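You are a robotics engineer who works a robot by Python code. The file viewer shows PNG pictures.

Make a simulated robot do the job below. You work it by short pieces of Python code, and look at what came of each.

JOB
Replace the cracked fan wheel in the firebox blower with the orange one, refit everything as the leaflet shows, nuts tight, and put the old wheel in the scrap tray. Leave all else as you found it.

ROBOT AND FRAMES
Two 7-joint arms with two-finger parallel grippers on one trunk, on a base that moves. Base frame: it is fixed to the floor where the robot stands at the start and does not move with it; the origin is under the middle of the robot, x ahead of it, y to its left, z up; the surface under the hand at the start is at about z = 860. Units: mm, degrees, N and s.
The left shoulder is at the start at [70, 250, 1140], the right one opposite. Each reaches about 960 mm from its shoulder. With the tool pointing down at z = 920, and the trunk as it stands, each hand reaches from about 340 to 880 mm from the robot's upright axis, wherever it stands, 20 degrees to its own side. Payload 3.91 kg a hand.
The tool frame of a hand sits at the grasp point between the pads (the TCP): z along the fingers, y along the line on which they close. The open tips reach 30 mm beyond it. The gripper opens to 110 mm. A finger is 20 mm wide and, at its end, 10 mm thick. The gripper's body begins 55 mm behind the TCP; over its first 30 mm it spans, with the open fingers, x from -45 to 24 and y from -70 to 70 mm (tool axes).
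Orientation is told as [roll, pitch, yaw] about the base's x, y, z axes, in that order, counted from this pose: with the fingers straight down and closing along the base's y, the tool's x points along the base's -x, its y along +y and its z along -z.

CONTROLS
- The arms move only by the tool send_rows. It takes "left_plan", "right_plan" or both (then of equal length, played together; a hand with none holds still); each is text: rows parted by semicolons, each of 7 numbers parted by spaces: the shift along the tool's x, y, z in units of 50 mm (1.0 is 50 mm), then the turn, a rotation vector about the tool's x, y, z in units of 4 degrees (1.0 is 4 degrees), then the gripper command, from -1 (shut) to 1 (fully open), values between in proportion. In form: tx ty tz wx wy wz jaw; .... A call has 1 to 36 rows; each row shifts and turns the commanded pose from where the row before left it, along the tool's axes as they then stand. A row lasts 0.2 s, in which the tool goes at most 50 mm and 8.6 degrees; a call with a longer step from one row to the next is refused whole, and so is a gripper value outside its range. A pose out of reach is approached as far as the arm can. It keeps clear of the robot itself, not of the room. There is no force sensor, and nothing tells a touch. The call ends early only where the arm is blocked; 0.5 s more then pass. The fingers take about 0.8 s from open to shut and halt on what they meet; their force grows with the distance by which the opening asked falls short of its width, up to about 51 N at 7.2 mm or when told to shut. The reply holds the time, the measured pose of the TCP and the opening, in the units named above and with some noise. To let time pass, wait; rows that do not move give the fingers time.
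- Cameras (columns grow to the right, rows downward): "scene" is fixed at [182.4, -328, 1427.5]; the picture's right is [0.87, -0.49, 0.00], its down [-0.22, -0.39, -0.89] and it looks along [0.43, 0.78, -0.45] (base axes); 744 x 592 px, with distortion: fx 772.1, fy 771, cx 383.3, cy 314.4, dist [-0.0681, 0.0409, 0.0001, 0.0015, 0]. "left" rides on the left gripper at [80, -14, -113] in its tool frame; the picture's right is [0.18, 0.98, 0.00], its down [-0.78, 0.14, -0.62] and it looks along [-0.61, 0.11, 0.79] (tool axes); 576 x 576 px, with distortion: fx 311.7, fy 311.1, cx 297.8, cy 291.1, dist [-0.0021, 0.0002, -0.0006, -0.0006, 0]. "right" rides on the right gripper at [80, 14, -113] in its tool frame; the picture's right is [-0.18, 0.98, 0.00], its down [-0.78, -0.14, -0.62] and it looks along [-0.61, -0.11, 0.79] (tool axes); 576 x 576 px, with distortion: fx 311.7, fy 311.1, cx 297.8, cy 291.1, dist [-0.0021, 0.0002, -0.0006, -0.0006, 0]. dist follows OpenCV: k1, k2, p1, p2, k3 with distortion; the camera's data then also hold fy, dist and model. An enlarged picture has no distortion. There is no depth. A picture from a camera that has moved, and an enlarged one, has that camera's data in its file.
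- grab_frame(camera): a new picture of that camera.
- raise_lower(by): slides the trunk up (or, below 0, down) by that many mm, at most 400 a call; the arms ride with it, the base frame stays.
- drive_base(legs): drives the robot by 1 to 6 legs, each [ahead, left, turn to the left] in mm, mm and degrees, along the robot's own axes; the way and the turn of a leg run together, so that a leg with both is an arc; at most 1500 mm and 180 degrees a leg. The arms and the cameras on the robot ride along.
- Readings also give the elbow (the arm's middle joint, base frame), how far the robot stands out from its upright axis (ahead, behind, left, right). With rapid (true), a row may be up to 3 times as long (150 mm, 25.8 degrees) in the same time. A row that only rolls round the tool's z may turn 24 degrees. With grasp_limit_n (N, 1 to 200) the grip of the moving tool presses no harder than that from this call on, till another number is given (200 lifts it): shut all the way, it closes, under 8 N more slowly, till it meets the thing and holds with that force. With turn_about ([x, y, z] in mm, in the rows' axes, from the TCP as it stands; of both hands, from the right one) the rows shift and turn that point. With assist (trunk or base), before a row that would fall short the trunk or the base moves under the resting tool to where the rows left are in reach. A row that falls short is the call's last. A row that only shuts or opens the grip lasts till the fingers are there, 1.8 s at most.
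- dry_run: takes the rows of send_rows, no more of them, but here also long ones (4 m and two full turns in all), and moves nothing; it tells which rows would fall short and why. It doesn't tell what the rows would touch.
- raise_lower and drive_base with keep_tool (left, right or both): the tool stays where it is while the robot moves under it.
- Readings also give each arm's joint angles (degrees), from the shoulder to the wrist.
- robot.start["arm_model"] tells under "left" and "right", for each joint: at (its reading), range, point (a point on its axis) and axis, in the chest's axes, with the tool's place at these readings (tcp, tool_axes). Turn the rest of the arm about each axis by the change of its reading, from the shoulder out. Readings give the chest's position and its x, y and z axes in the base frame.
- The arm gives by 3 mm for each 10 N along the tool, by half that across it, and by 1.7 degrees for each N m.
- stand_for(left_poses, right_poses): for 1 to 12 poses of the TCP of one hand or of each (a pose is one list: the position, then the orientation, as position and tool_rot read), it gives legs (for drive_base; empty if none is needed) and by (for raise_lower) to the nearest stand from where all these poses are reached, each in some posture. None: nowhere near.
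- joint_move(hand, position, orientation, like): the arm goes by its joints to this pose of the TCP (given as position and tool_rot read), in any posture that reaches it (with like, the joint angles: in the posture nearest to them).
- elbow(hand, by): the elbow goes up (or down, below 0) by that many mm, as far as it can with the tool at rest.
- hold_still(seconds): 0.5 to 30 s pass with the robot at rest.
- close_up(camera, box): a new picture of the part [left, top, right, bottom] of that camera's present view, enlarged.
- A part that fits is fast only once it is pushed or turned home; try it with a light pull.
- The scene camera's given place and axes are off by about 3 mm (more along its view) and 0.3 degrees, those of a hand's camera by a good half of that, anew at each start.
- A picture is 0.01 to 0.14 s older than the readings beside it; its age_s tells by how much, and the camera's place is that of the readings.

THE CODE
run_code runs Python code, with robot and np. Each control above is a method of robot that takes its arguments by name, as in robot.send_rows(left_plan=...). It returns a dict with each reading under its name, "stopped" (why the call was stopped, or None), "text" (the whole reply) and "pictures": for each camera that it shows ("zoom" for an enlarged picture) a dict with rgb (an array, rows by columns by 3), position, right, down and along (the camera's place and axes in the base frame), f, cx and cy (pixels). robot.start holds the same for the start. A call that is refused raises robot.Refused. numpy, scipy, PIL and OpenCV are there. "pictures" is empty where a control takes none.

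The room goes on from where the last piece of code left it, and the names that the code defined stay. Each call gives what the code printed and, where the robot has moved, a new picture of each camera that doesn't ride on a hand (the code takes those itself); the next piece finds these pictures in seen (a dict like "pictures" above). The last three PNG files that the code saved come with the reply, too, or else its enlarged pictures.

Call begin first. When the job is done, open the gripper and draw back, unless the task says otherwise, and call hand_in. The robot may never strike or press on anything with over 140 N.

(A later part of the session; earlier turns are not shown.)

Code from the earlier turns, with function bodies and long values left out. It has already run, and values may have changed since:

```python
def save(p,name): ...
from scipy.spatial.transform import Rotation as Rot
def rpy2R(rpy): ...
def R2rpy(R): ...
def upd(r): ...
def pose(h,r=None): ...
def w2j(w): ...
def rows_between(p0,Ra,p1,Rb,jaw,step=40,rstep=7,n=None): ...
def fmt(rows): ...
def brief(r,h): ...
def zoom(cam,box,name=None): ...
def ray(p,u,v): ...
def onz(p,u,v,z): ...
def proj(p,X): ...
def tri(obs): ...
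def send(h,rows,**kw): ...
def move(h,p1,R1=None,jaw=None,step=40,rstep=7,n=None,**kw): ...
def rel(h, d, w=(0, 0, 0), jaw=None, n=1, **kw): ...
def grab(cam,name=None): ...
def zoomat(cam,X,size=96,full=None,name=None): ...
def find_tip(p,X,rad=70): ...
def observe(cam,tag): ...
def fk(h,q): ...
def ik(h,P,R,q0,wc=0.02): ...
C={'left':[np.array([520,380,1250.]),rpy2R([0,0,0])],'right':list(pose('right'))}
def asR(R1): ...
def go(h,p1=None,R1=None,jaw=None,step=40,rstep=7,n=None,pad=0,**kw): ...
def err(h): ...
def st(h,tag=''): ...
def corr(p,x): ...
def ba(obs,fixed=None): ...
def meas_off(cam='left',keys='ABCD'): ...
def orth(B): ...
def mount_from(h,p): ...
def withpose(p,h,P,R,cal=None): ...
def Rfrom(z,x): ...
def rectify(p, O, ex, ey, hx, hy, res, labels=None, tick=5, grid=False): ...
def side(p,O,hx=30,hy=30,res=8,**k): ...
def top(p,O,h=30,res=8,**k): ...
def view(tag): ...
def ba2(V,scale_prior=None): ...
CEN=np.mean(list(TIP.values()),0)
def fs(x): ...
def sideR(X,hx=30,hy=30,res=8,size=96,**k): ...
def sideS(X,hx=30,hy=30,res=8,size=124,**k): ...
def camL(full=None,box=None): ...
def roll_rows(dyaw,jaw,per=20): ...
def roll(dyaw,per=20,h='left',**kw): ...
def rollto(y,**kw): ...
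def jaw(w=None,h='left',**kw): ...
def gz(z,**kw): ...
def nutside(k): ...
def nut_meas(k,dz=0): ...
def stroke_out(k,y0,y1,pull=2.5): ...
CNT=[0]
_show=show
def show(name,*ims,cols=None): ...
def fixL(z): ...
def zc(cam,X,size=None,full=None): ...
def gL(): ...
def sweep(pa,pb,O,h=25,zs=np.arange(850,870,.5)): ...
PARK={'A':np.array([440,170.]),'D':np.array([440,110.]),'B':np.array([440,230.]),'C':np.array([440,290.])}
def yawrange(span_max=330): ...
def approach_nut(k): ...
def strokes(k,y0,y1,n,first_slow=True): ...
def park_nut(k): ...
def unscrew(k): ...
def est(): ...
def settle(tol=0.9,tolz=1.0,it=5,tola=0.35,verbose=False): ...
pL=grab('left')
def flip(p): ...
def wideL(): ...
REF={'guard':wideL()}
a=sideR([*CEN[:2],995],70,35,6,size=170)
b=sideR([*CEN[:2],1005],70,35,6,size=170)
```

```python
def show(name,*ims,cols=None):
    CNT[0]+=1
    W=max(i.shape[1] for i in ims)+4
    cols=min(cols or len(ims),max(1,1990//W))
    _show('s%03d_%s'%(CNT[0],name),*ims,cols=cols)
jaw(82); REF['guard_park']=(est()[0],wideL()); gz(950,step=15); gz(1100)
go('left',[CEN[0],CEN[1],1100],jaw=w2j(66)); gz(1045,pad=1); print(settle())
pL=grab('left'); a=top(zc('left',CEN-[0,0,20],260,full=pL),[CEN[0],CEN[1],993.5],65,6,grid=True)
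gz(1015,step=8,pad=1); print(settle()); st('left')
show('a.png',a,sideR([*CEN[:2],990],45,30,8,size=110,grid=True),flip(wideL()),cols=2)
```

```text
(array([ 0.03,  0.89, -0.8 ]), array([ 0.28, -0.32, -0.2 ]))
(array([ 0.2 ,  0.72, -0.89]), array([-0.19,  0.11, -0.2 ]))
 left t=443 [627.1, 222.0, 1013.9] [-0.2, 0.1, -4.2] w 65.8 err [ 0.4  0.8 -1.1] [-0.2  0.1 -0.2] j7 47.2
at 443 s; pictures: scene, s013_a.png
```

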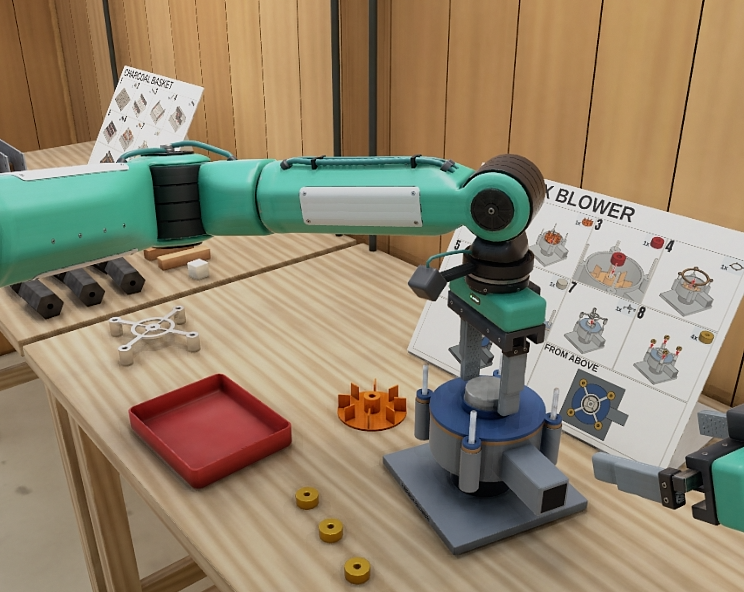

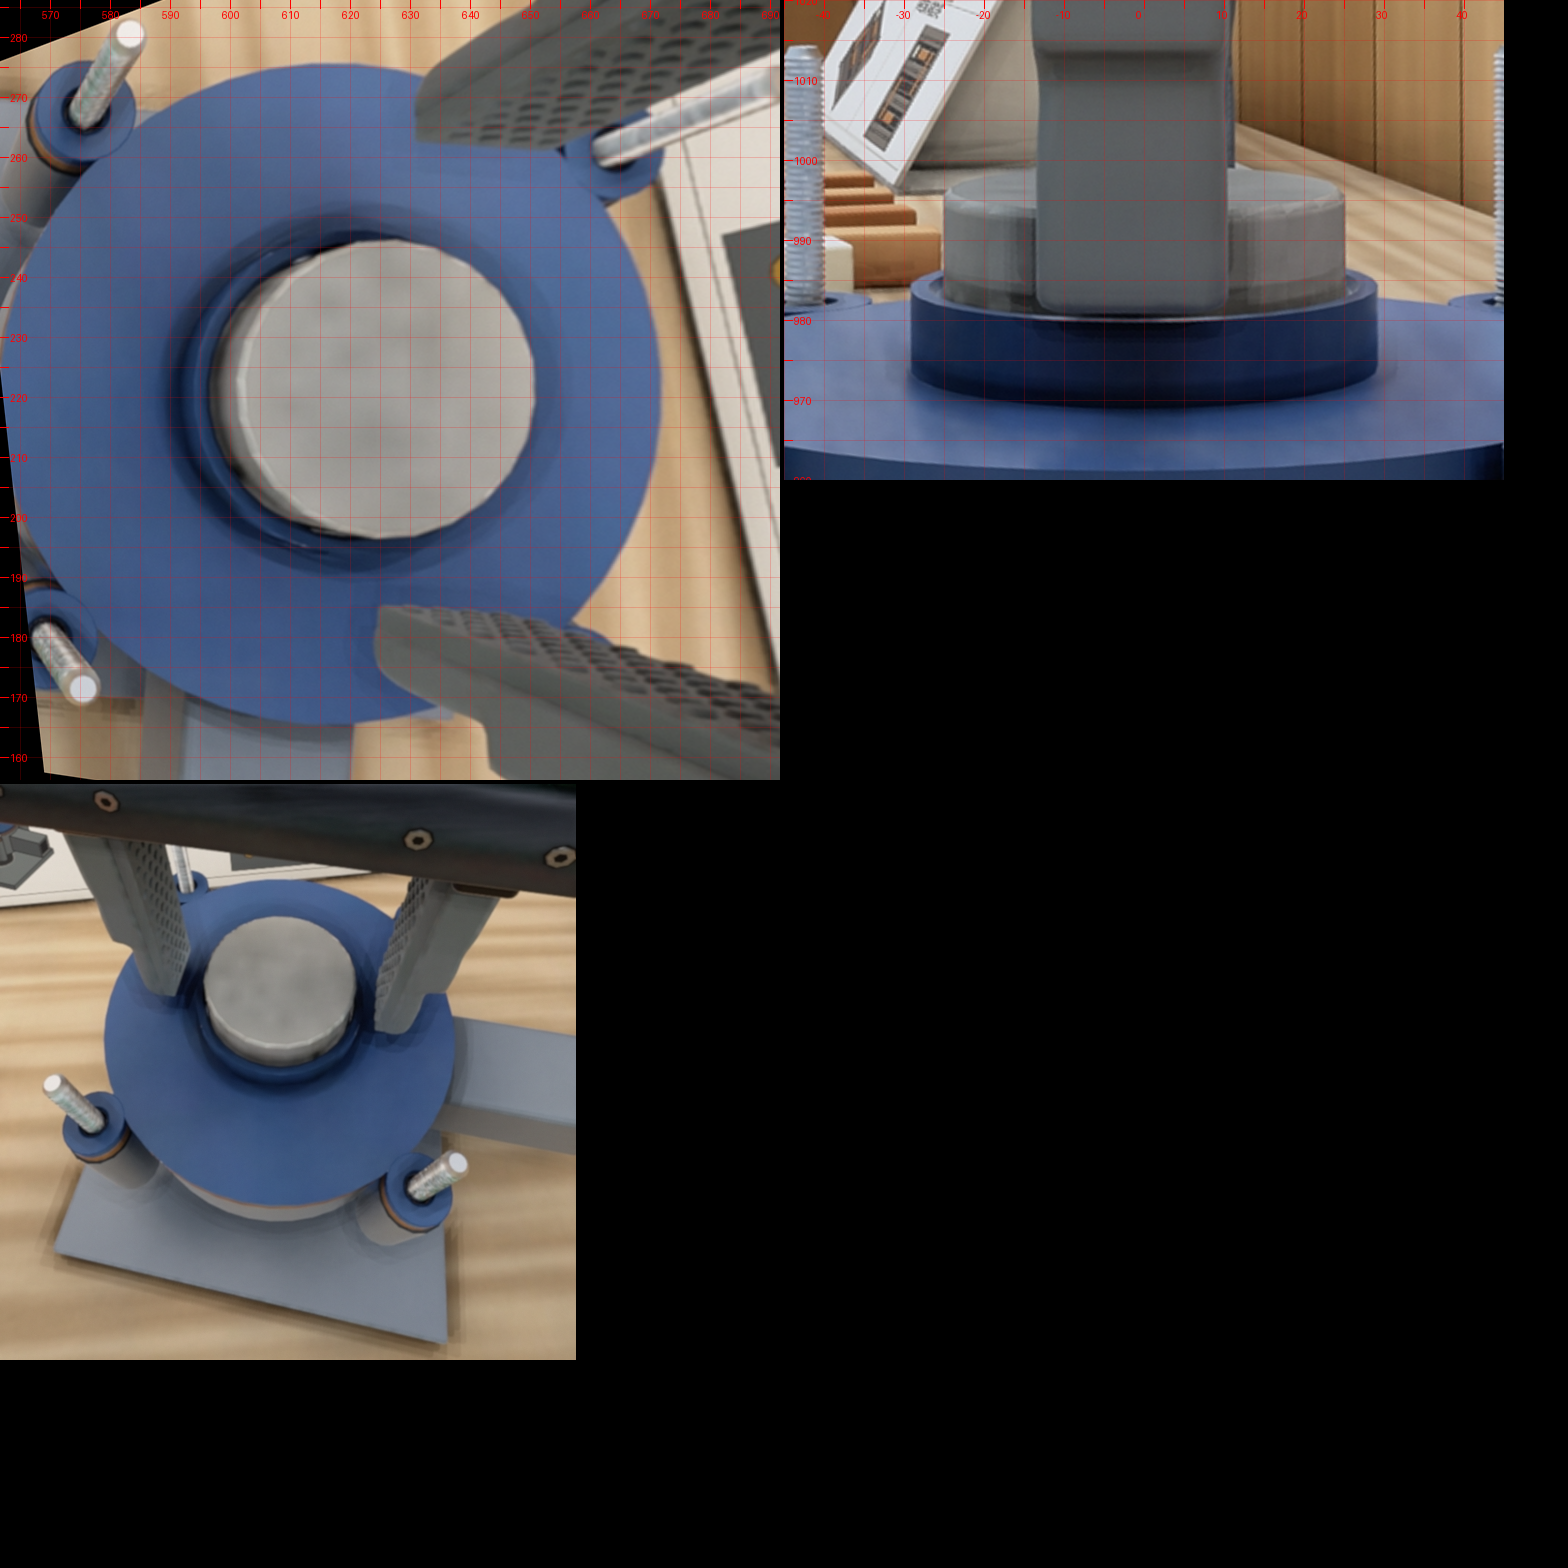

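```python
gz(1016.2,pad=1); jaw(grasp_limit_n=12); st('left'); REF['filter']=(est()[0],wideL()); print(REF['filter'][0])
a=sideR([*CEN[:2],990],45,30,8,size=110,grid=True)
gz(1042,step=4,pad=1); st('left')
show('a.png',a,sideR([*CEN[:2],1000],45,30,8,size=110,grid=True),flip(wideL()),sideS([*CEN[:2],990],45,35,8),cols=2)
```

```text
left t=446 [625.7, 222.6, 1016.4] [0.0, 0.1, -4.1] w 47.6 err [-1.   1.4  0.2] [ 0.   0.1 -0.1] j7 47.4 
[ 626.21  221.83 1016.03]
 left t=447 [626.5, 222.5, 1042.0] [0.0, 0.1, -4.1] w 47.6 err [-0.2  1.3  0. ] [ 0.   0.1 -0.1] j7 47.9
at 447 s; pictures: scene, s014_a.png
```

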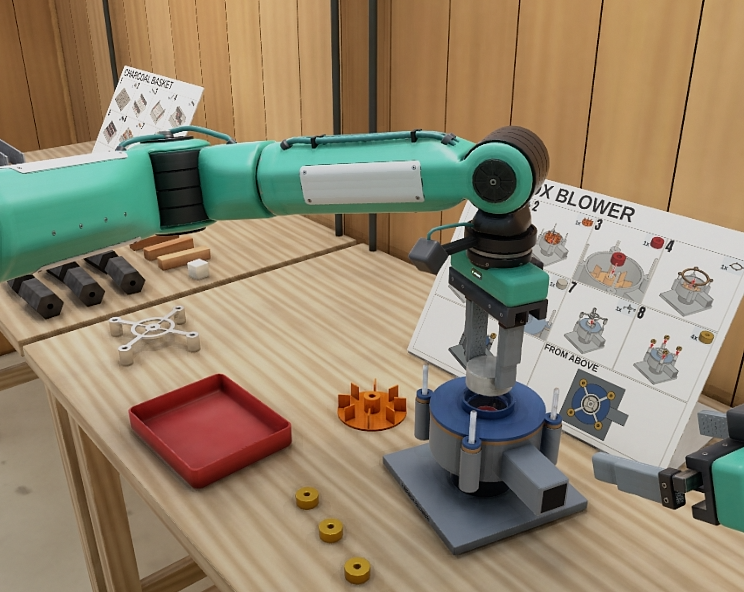

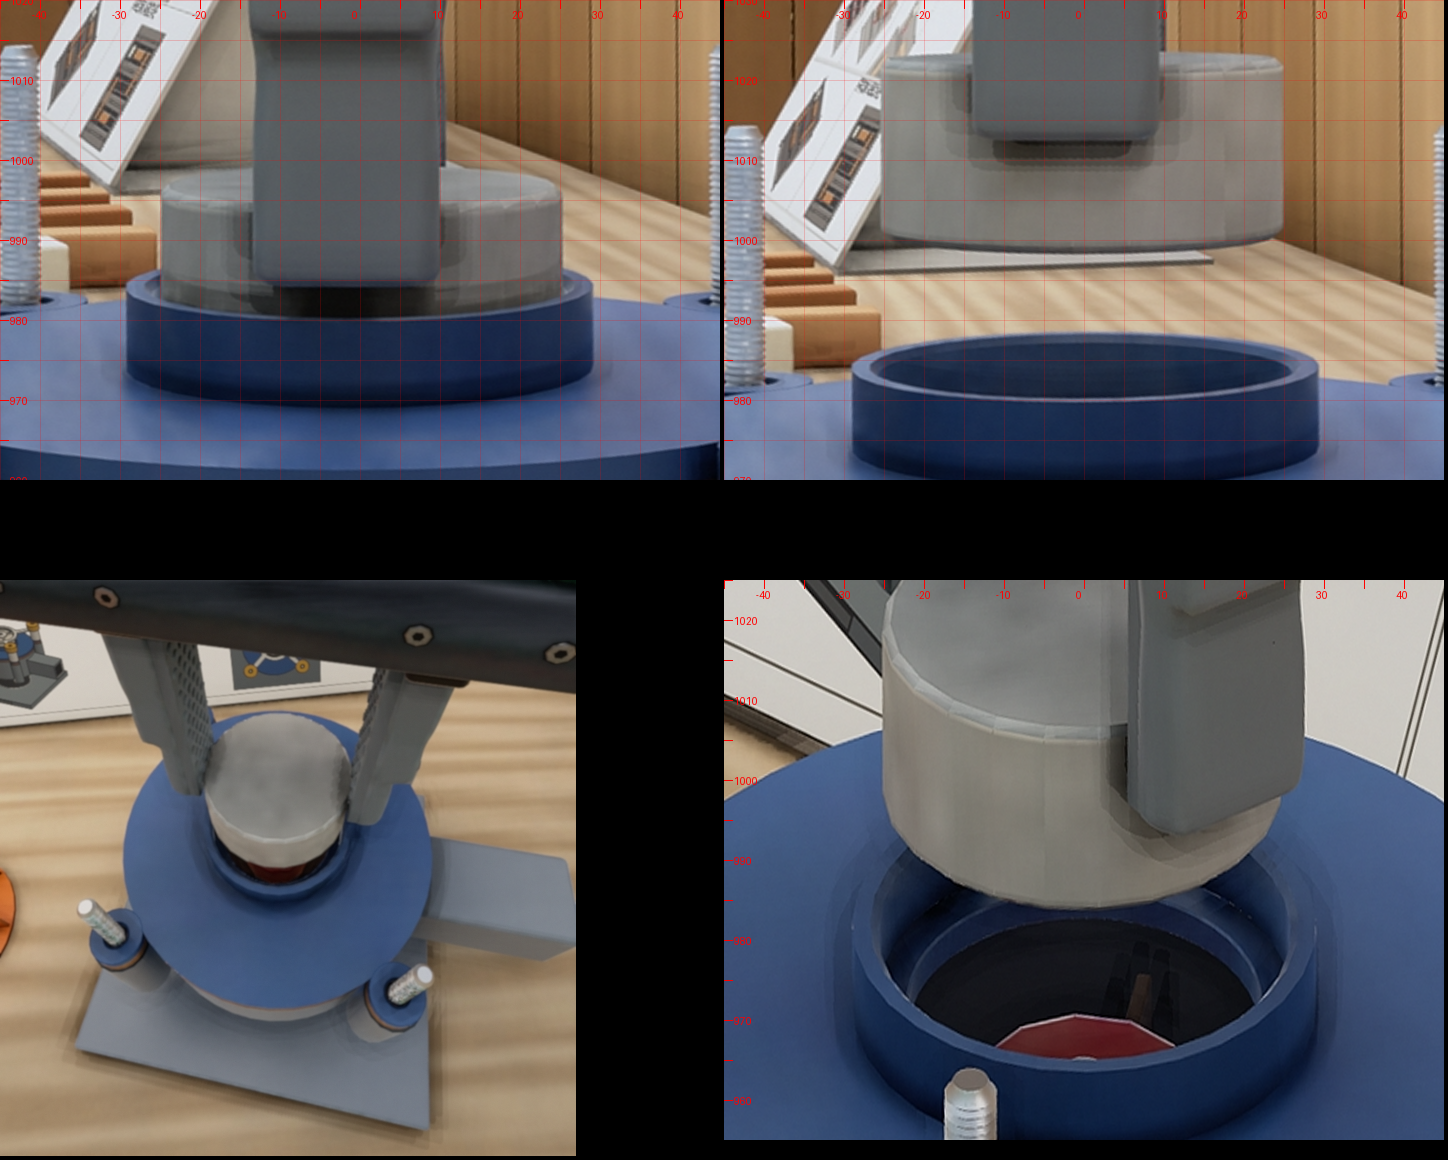

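```python
def park(name,xy,zc_,w,zhigh=1100):
    PARK[name]=np.array(xy,float)
    gz(zhigh,step=20); go('left',[*xy,zhigh],step=30); gz(zc_+25,step=30,pad=1); settle()
    gz(zc_+5,step=6,pad=1)
    for z in (zc_+2,zc_,zc_-1.5): gz(z,pad=1); print(z,(est()[0]-C['left'][0]).round(1))
    im=wideL(); jaw(w); REF[name+'_park']=(est()[0],wideL()); gz(zc_+45,step=15); gz(zhigh); return flip(im)
im=park('filter',(385,630),904,66)
go('left',[CEN[0],CEN[1],1100],jaw=w2j(74),grasp_limit_n=200); gz(1045,pad=1); print(settle())
gz(1005,step=8,pad=1); print(settle()); st('left')
show('a.png',im,sideR([*CEN[:2],985],45,30,8,size=110,grid=True),flip(wideL()),cols=2)
```

```text
906 [0.9 1.9 0.3]
904 [-0.3  2.1  1.2]
902.5 [0.4 2.3 1.9]
(array([ 0.5 ,  0.6 , -0.55]), array([-0.09,  0.21, -0.1 ]))
(array([ 0.3, -0.3, -0.3]), array([-0.09,  0.21, -0.1 ]))
 left t=473 [627.8, 221.4, 1005.1] [-0.1, 0.2, -4.1] w 73.7 err [1.1 0.2 0.1] [-0.1  0.2 -0.1] j7 47.4
at 473 s; pictures: scene, s015_a.png
```

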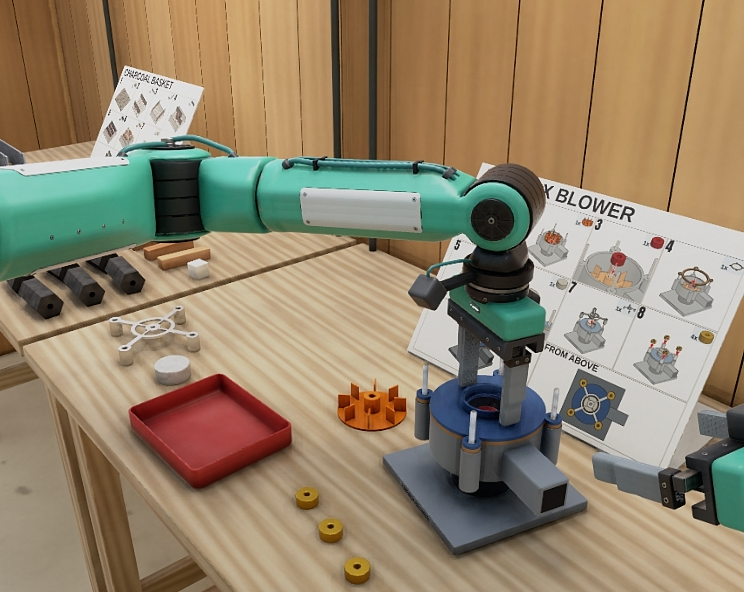

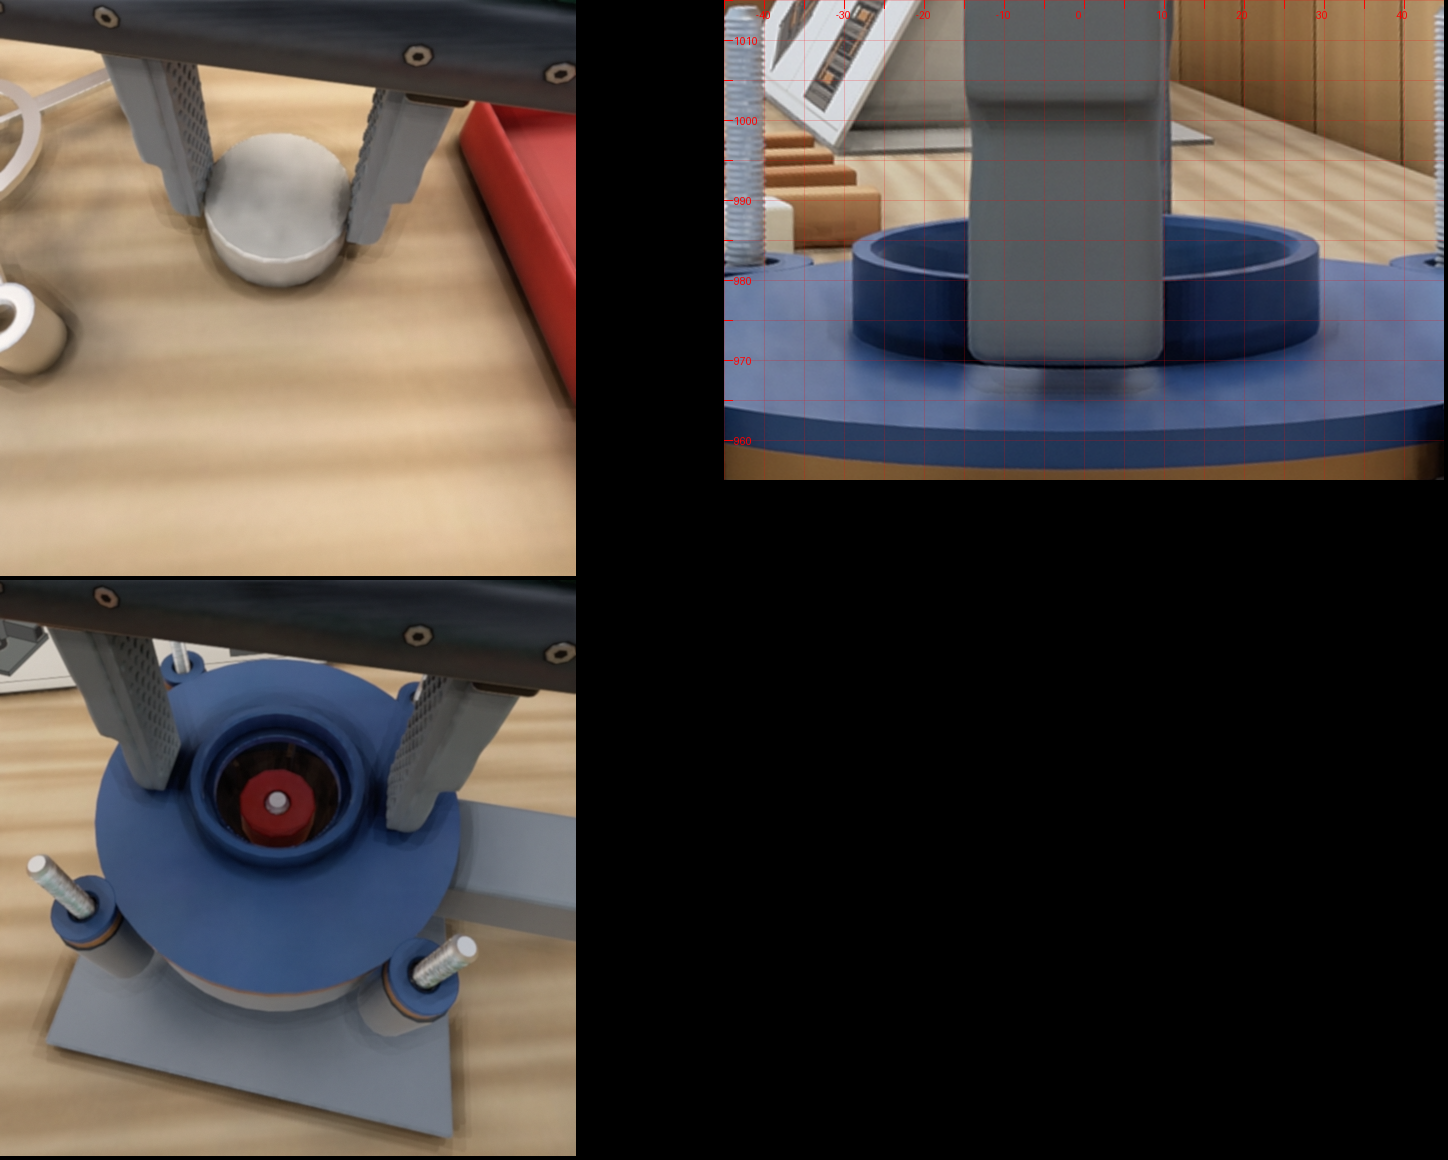

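```python
jaw(); st('left'); REF['cover']=(est()[0],wideL()); print(REF['cover'][0])
gz(1012,step=2,pad=1); st('left'); a=sideR([*CEN[:2],985],70,35,6,size=170)
gz(1030,step=3,pad=1); st('left'); b=sideR([*CEN[:2],990],70,35,6,size=170)
show('a.png',a,b,flip(REF['cover'][1]),flip(wideL()),cols=2)
```

```text
left t=474 [627.5, 221.1, 1005.1] [-0.1, 0.2, -4.1] w 57.3 err [ 0.8 -0.1  0.1] [-0.1  0.2 -0.1] j7 47.5 
[ 626.76  220.69 1004.75]
 left t=475 [625.8, 221.7, 1010.7] [-0.1, 0.2, -4.1] w 57.3 err [-0.9  0.5 -1.3] [-0.1  0.2 -0.1] j7 47.5 
 left t=477 [626.9, 221.0, 1028.3] [-0.1, 0.2, -4.1] w 57.3 err [ 0.2 -0.2 -1.7] [-0.1  0.2 -0.1] j7 47.8
at 477 s; pictures: scene, s016_a.png
```

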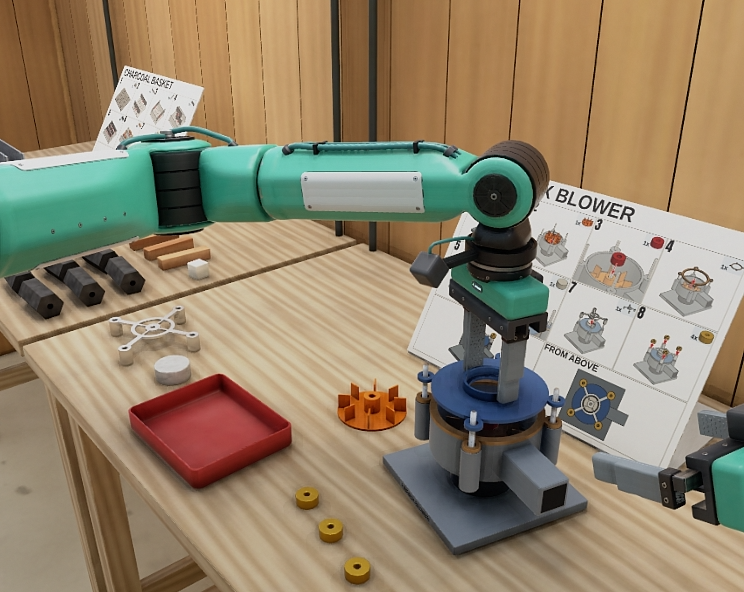

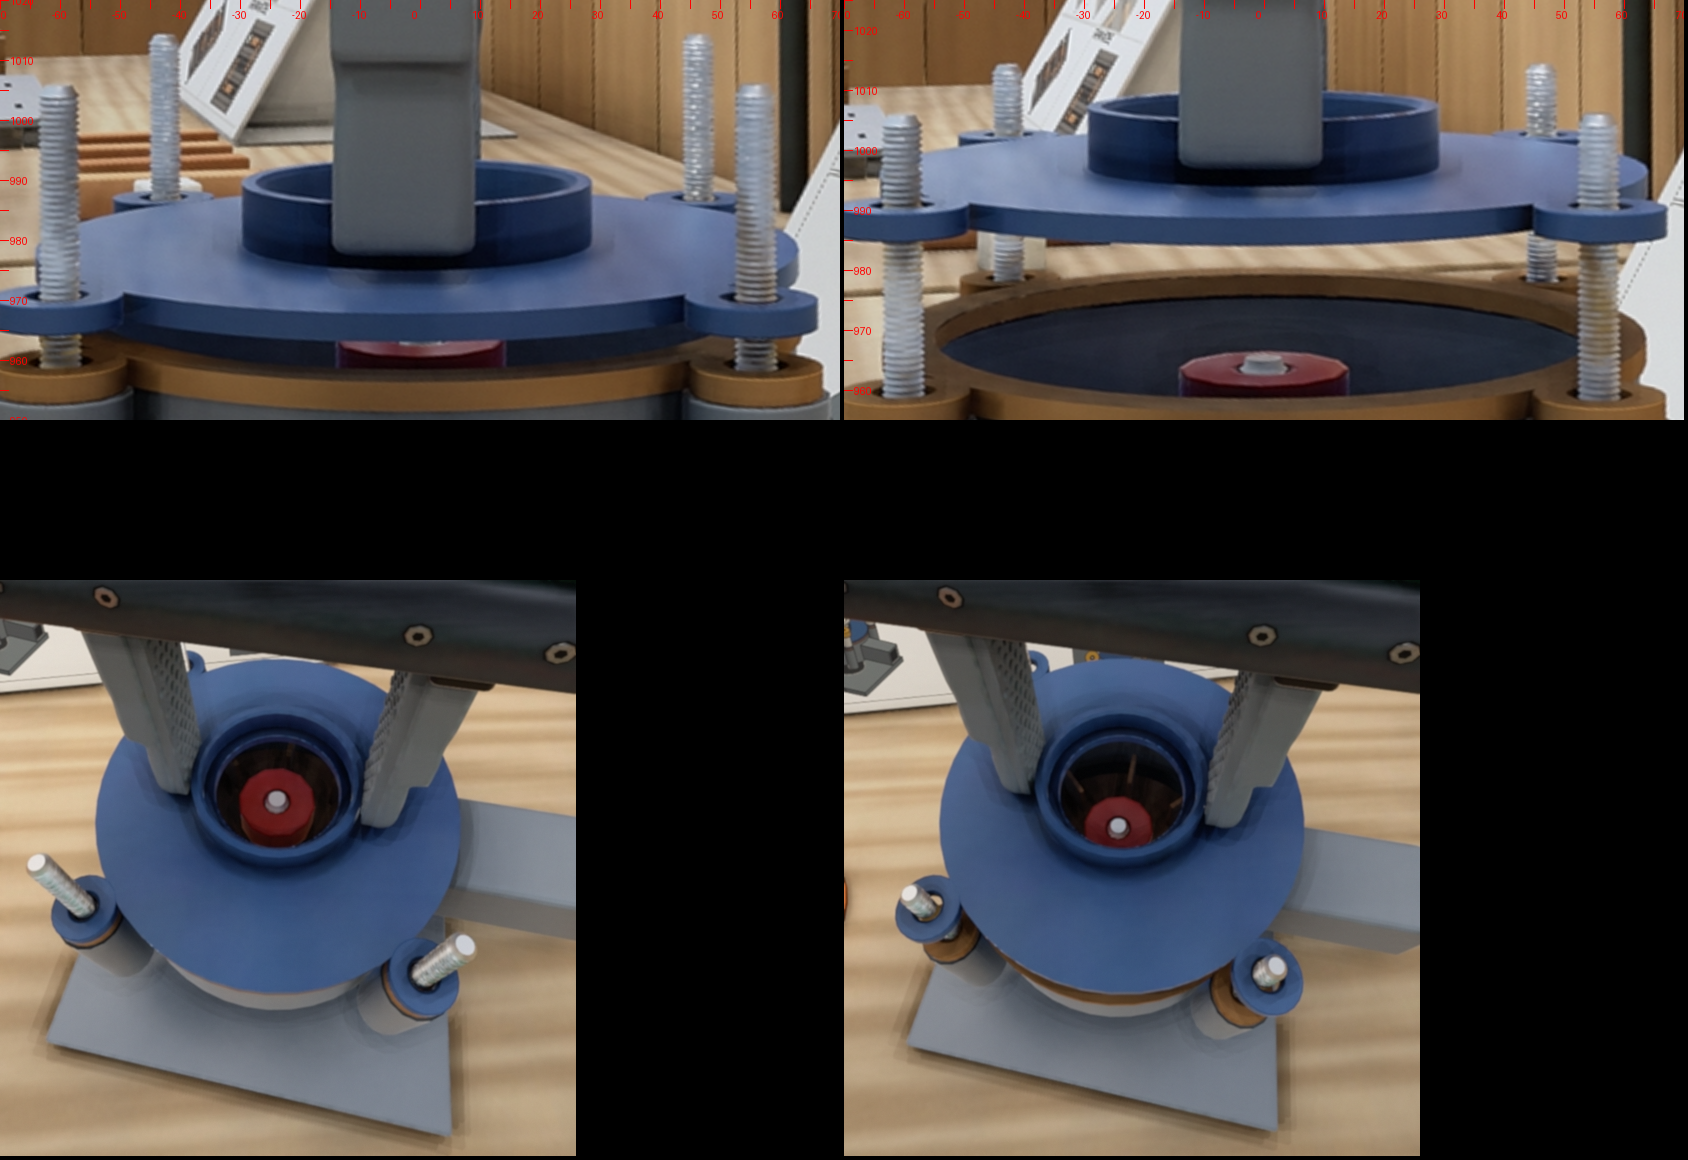

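```python
gz(1051,step=4,pad=1); REF['cover_hover']=(est()[0],wideL(),sideR([*CEN[:2],1005],70,35,6,size=170))
im=park('cover',(540,710),896.8,74)
go('left',[CEN[0]+45,CEN[1],1100],jaw=1); gz(1060,pad=1); print(settle())
pL=grab('left'); z=zc('left',[*CEN[:2],965],300,full=pL)
show('a.png',top(z,[CEN[0],CEN[1],968],72,7,grid=True))
show('b.png',im,flip(z),sideS([*CEN[:2],960],70,50,6,size=150),cols=2)
```

```text
898.8 [ 1.1 -1.3  0.4]
896.8 [ 0.4 -0.7  0.5]
895.3 [0.3 0.2 2. ]
(array([-0.69,  0.24,  0.93]), array([ 0.01,  0.1 , -0.1 ]))
at 502 s; pictures: scene, s017_a.png, s018_b.png
```

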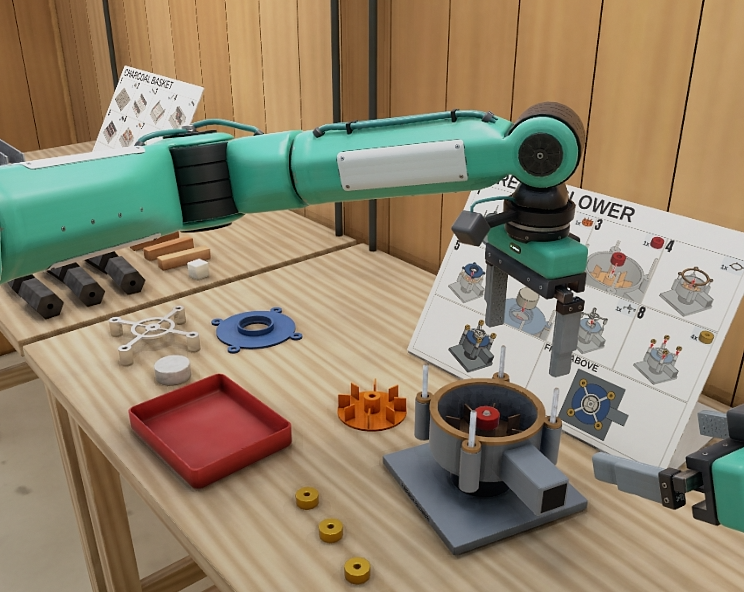

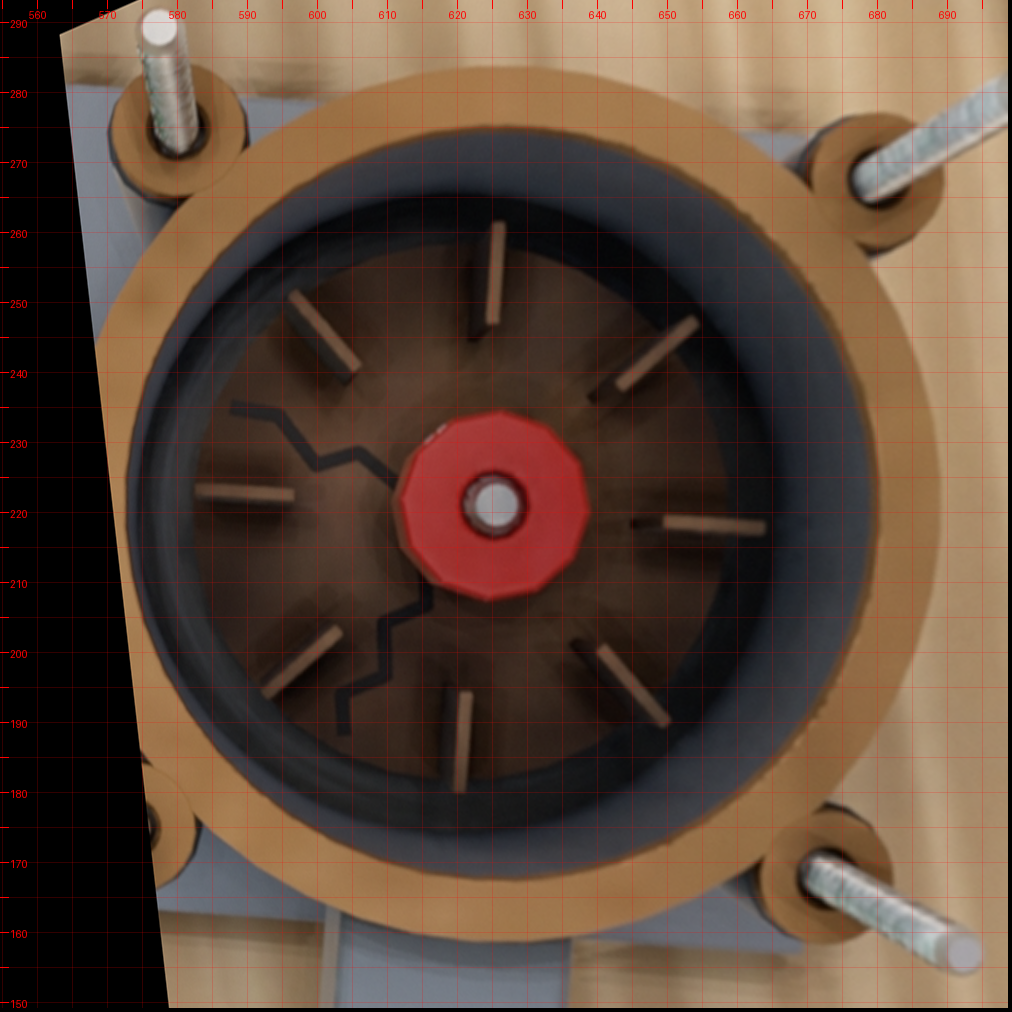

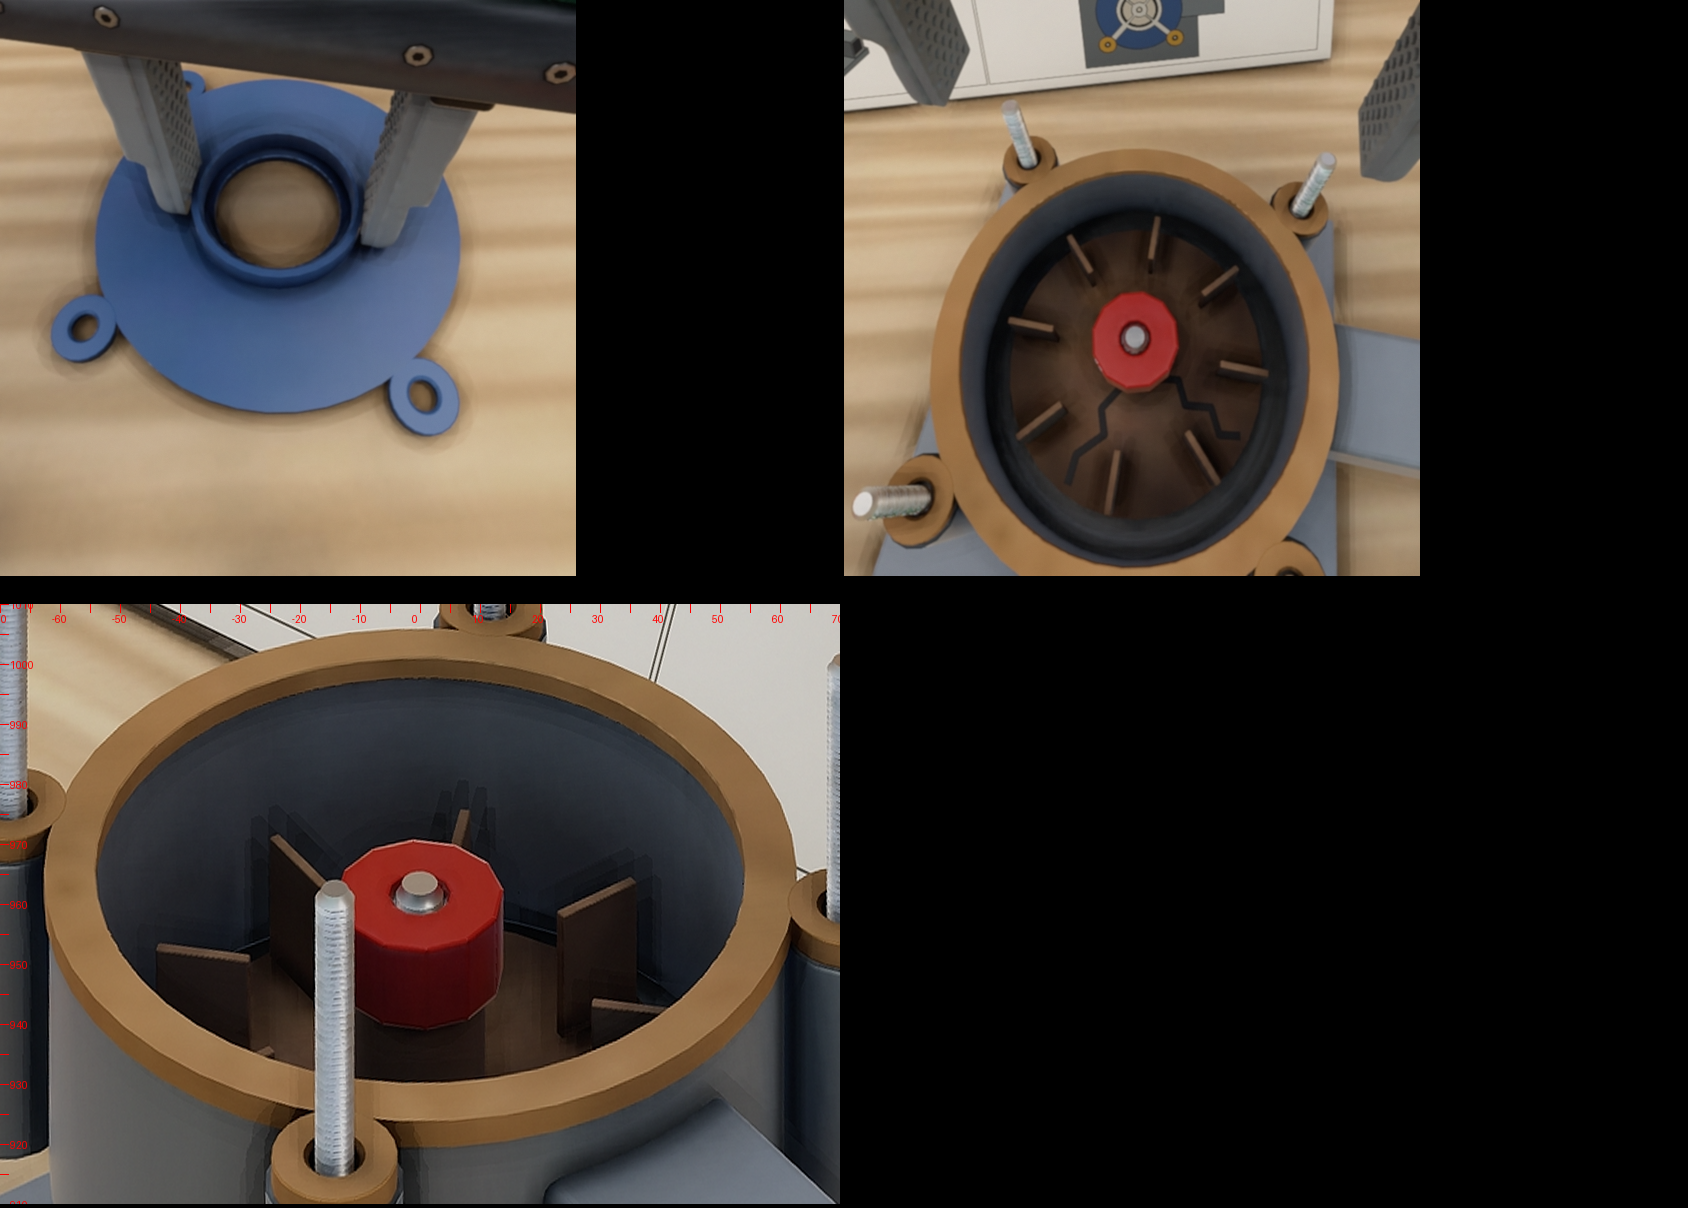

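```python
th=np.radians(-3.92); GOFF=58.3*np.array([np.sin(th),-np.cos(th)]); GP=CEN[:2]+GOFF; print(GP)
go('left',[*GP,1060],jaw=w2j(24)); gz(1010,step=15,pad=1); print(settle())
gz(994,step=6,pad=1); print(settle(tolz=0.6)); st('left')
show('a.png',sideR([*GP,968],30,20,12,grid=True),sideS([*GP,968],30,20,12,grid=True),camL(),flip(wideL()),cols=2)
```

```text
[622.67 163.08]
(array([ 0.06,  0.32, -0.58]), array([ 0.31,  0.08, -0.  ]))
(array([-0.16,  0.32, -0.86]), array([ 0.11,  0.09, -0.  ]))
 left t=508 [623.6, 163.2, 993.8] [0.1, 0.1, -4.1] w 24.6 err [ 0.9  0.1 -0.2] [ 0.1  0.1 -0.1] j7 52.7
at 508 s; pictures: scene, s019_a.png
```

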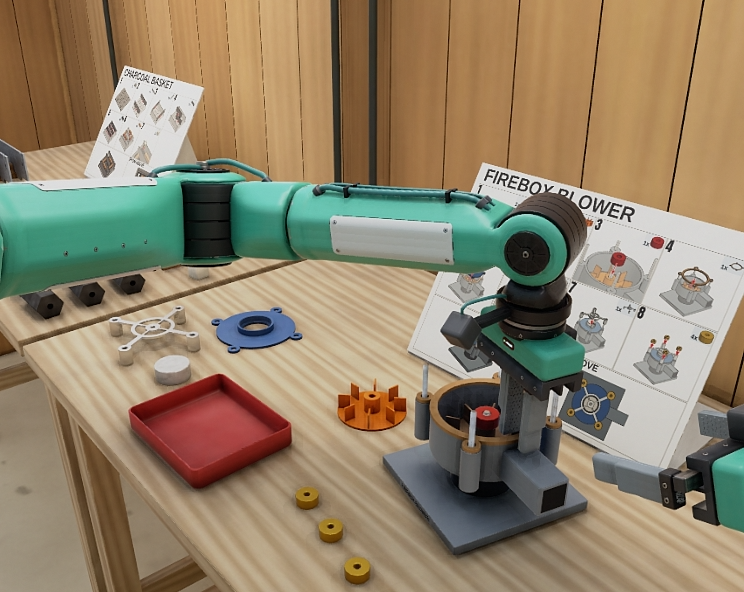

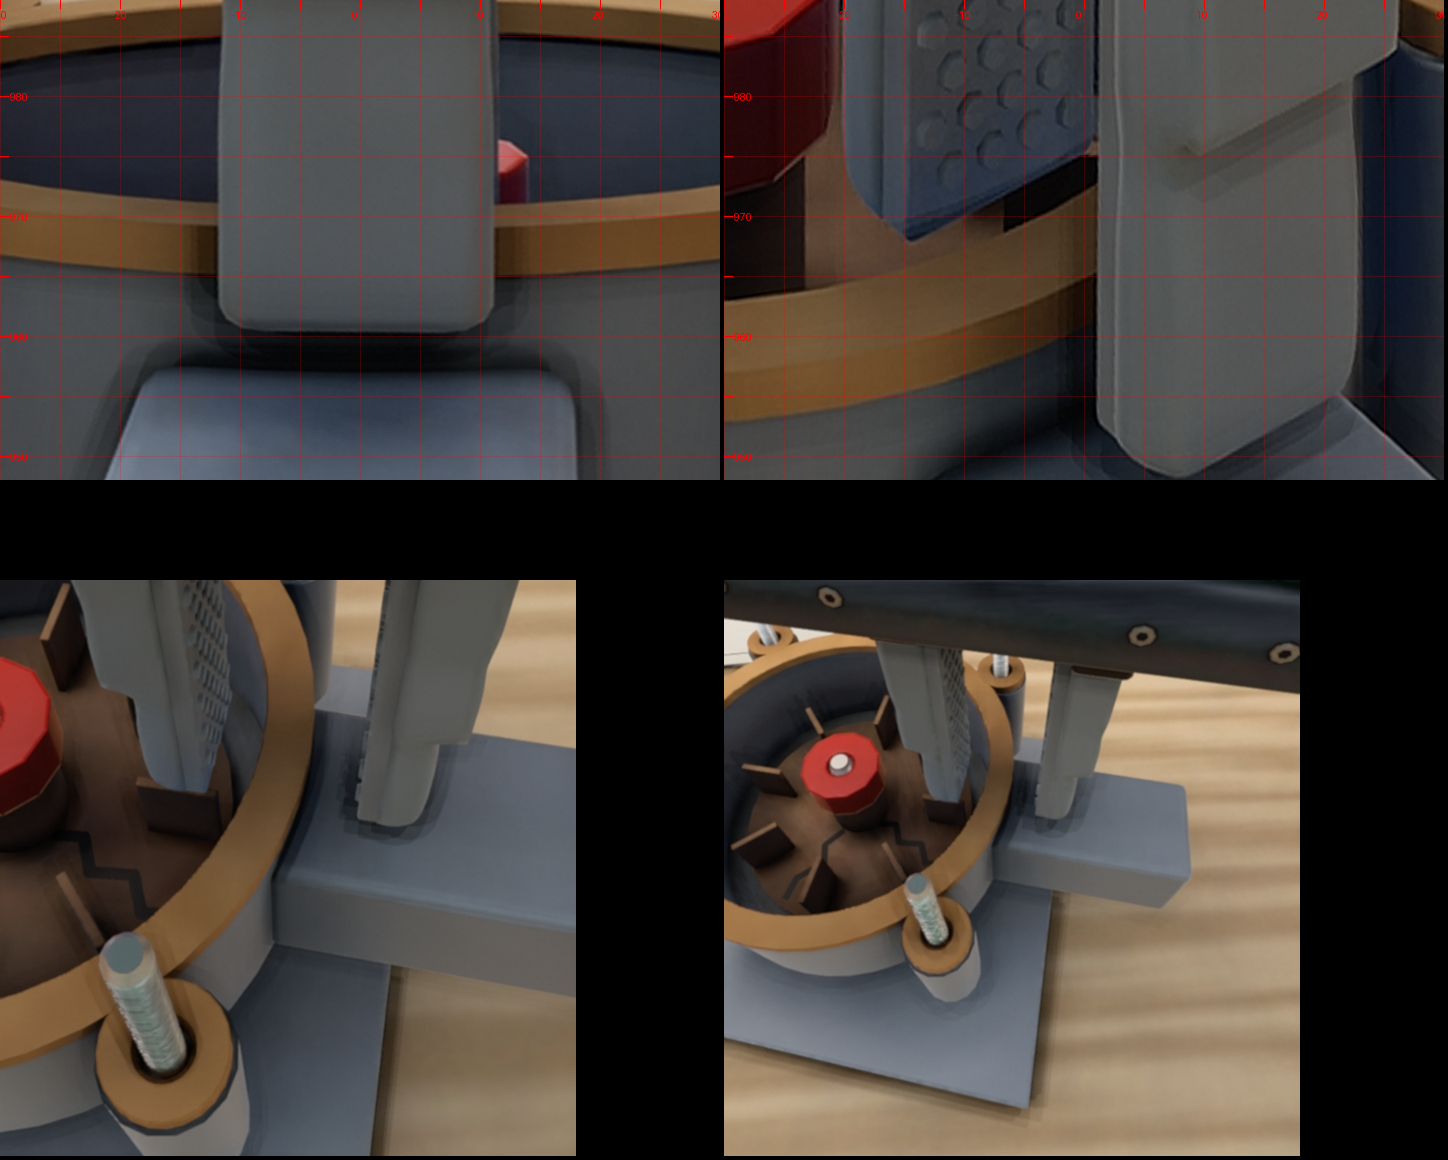

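```python
gz(995.3,pad=1); jaw(grasp_limit_n=30); st('left'); REF['gasket']=(est()[0],wideL()); print(REF['gasket'][0])
a=sideR([*GP,968],30,20,12,grid=True)
gz(1002,step=2,pad=1); st('left')
show('a.png',a,sideR([*GP,970],30,20,12,grid=True),sideS([*CEN[:2],970],85,50,4.4,size=170),flip(wideL()),cols=2)
```

```text
left t=509 [623.6, 163.3, 996.7] [0.1, -0.1, -3.9] w 8.4 err [0.9 0.2 1.4] [ 0.1 -0.1  0.1] j7 52.8 
[623.65 162.8  996.68]
 left t=511 [622.8, 163.6, 1003.4] [0.0, 0.0, -3.8] w 8.3 err [0.1 0.5 1.4] [0.  0.  0.2] j7 53.0
at 511 s; pictures: scene, s020_a.png
```

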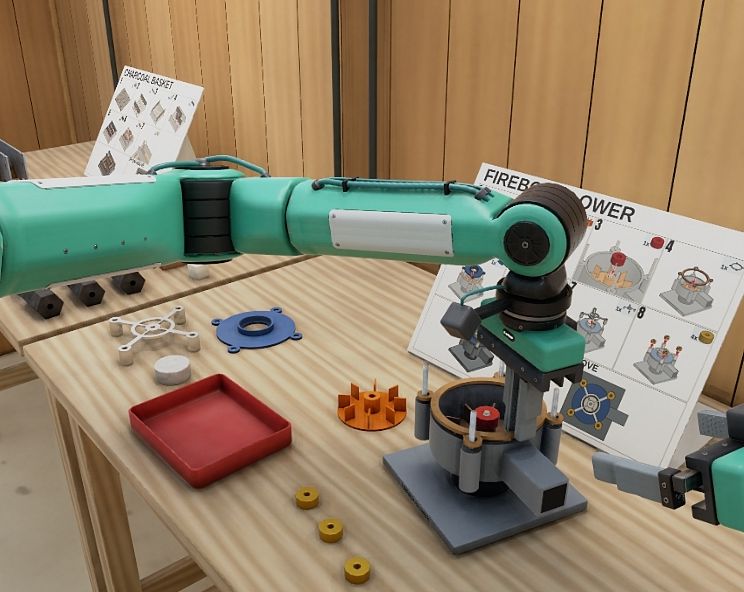

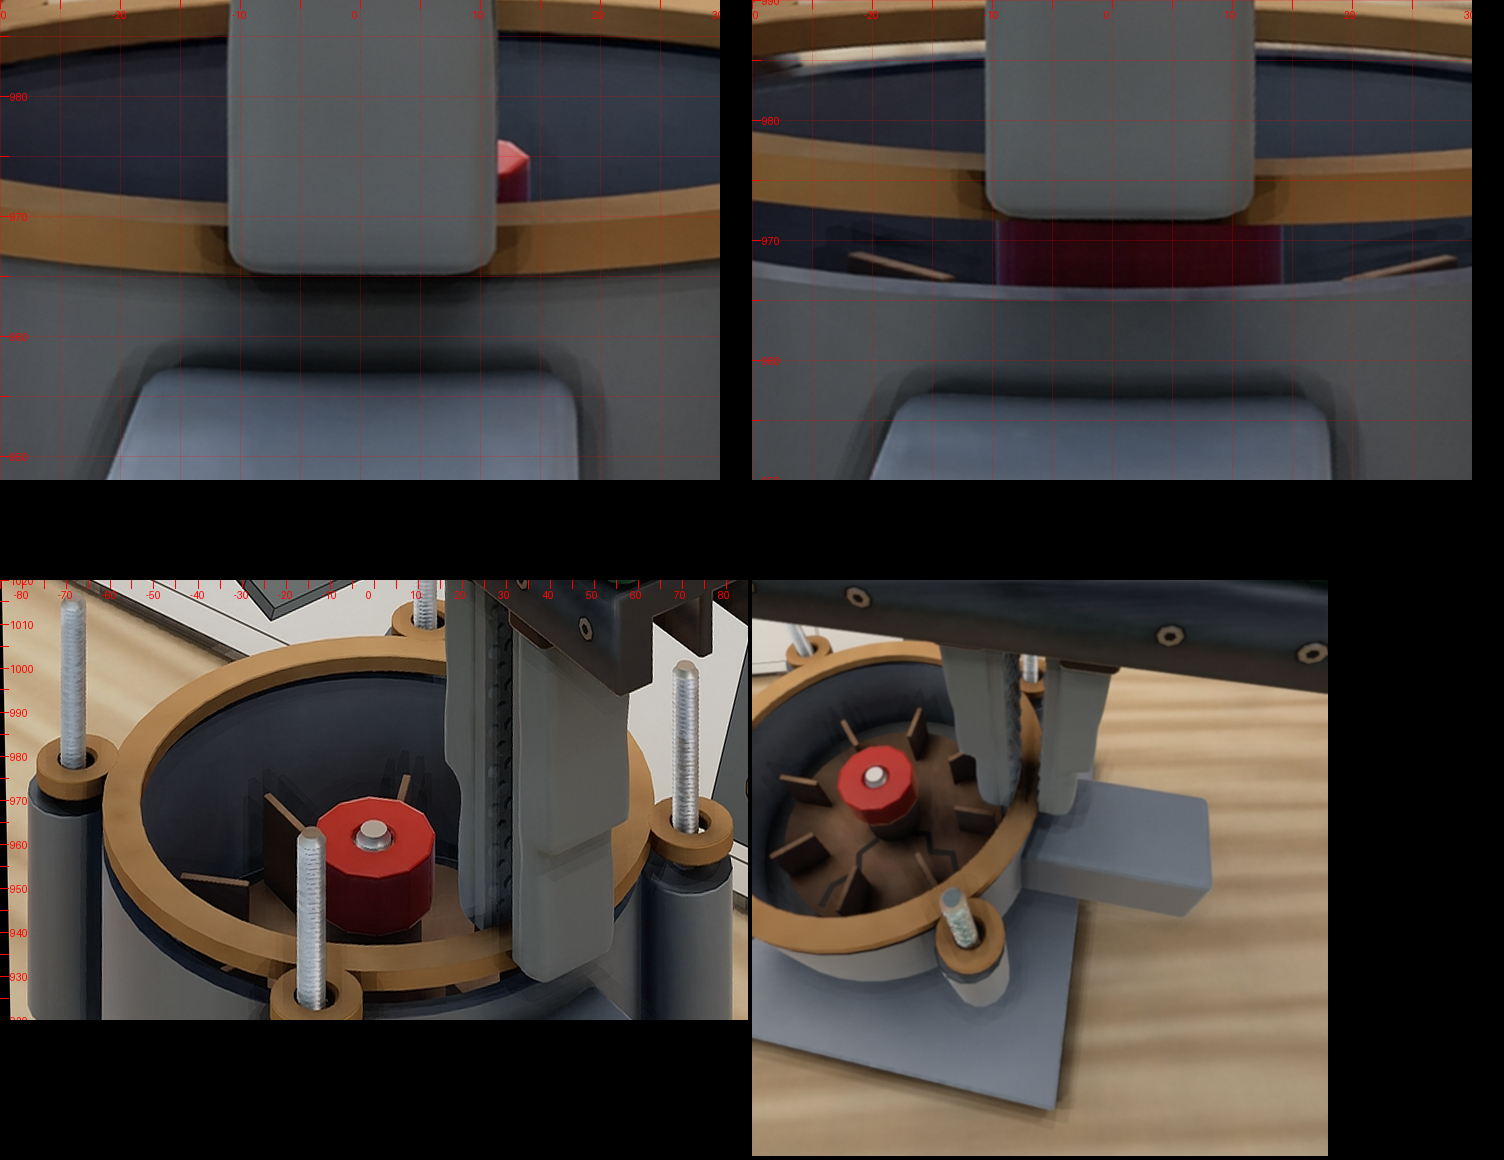

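```python
gz(995.3,step=2,pad=1); jaw(22); gz(993.0,pad=1); print(est()[0]); 
a=sideR([*GP,968],30,20,12,grid=True)
jaw(grasp_limit_n=40); st('left'); REF['gasket']=(est()[0],wideL()); print(REF['gasket'][0])
b=sideR([*GP,968],30,20,12,grid=True)
gz(1003,step=2,pad=1); st('left'); c=sideR([*CEN[:2],980],70,30,6,size=170,grid=True)
upd(robot.hold_still(seconds=4)); d=sideR([*CEN[:2],980],70,30,6,size=170,grid=True)
show('a.png',a,b,c,d,cols=2)
```

```text
[623.51 161.62 993.94]
 left t=514 [622.8, 163.6, 994.8] [0.1, 0.2, -3.7] w 8.0 err [0.1 0.5 1.8] [0.1 0.2 0.3] j7 52.9 
[622.79 162.91 994.67]
 left t=515 [623.2, 164.0, 1002.8] [0.1, 0.3, -3.7] w 8.0 err [ 0.5  0.9 -0.2] [0.1 0.3 0.3] j7 53.2
at 519 s; pictures: scene, s021_a.png
```

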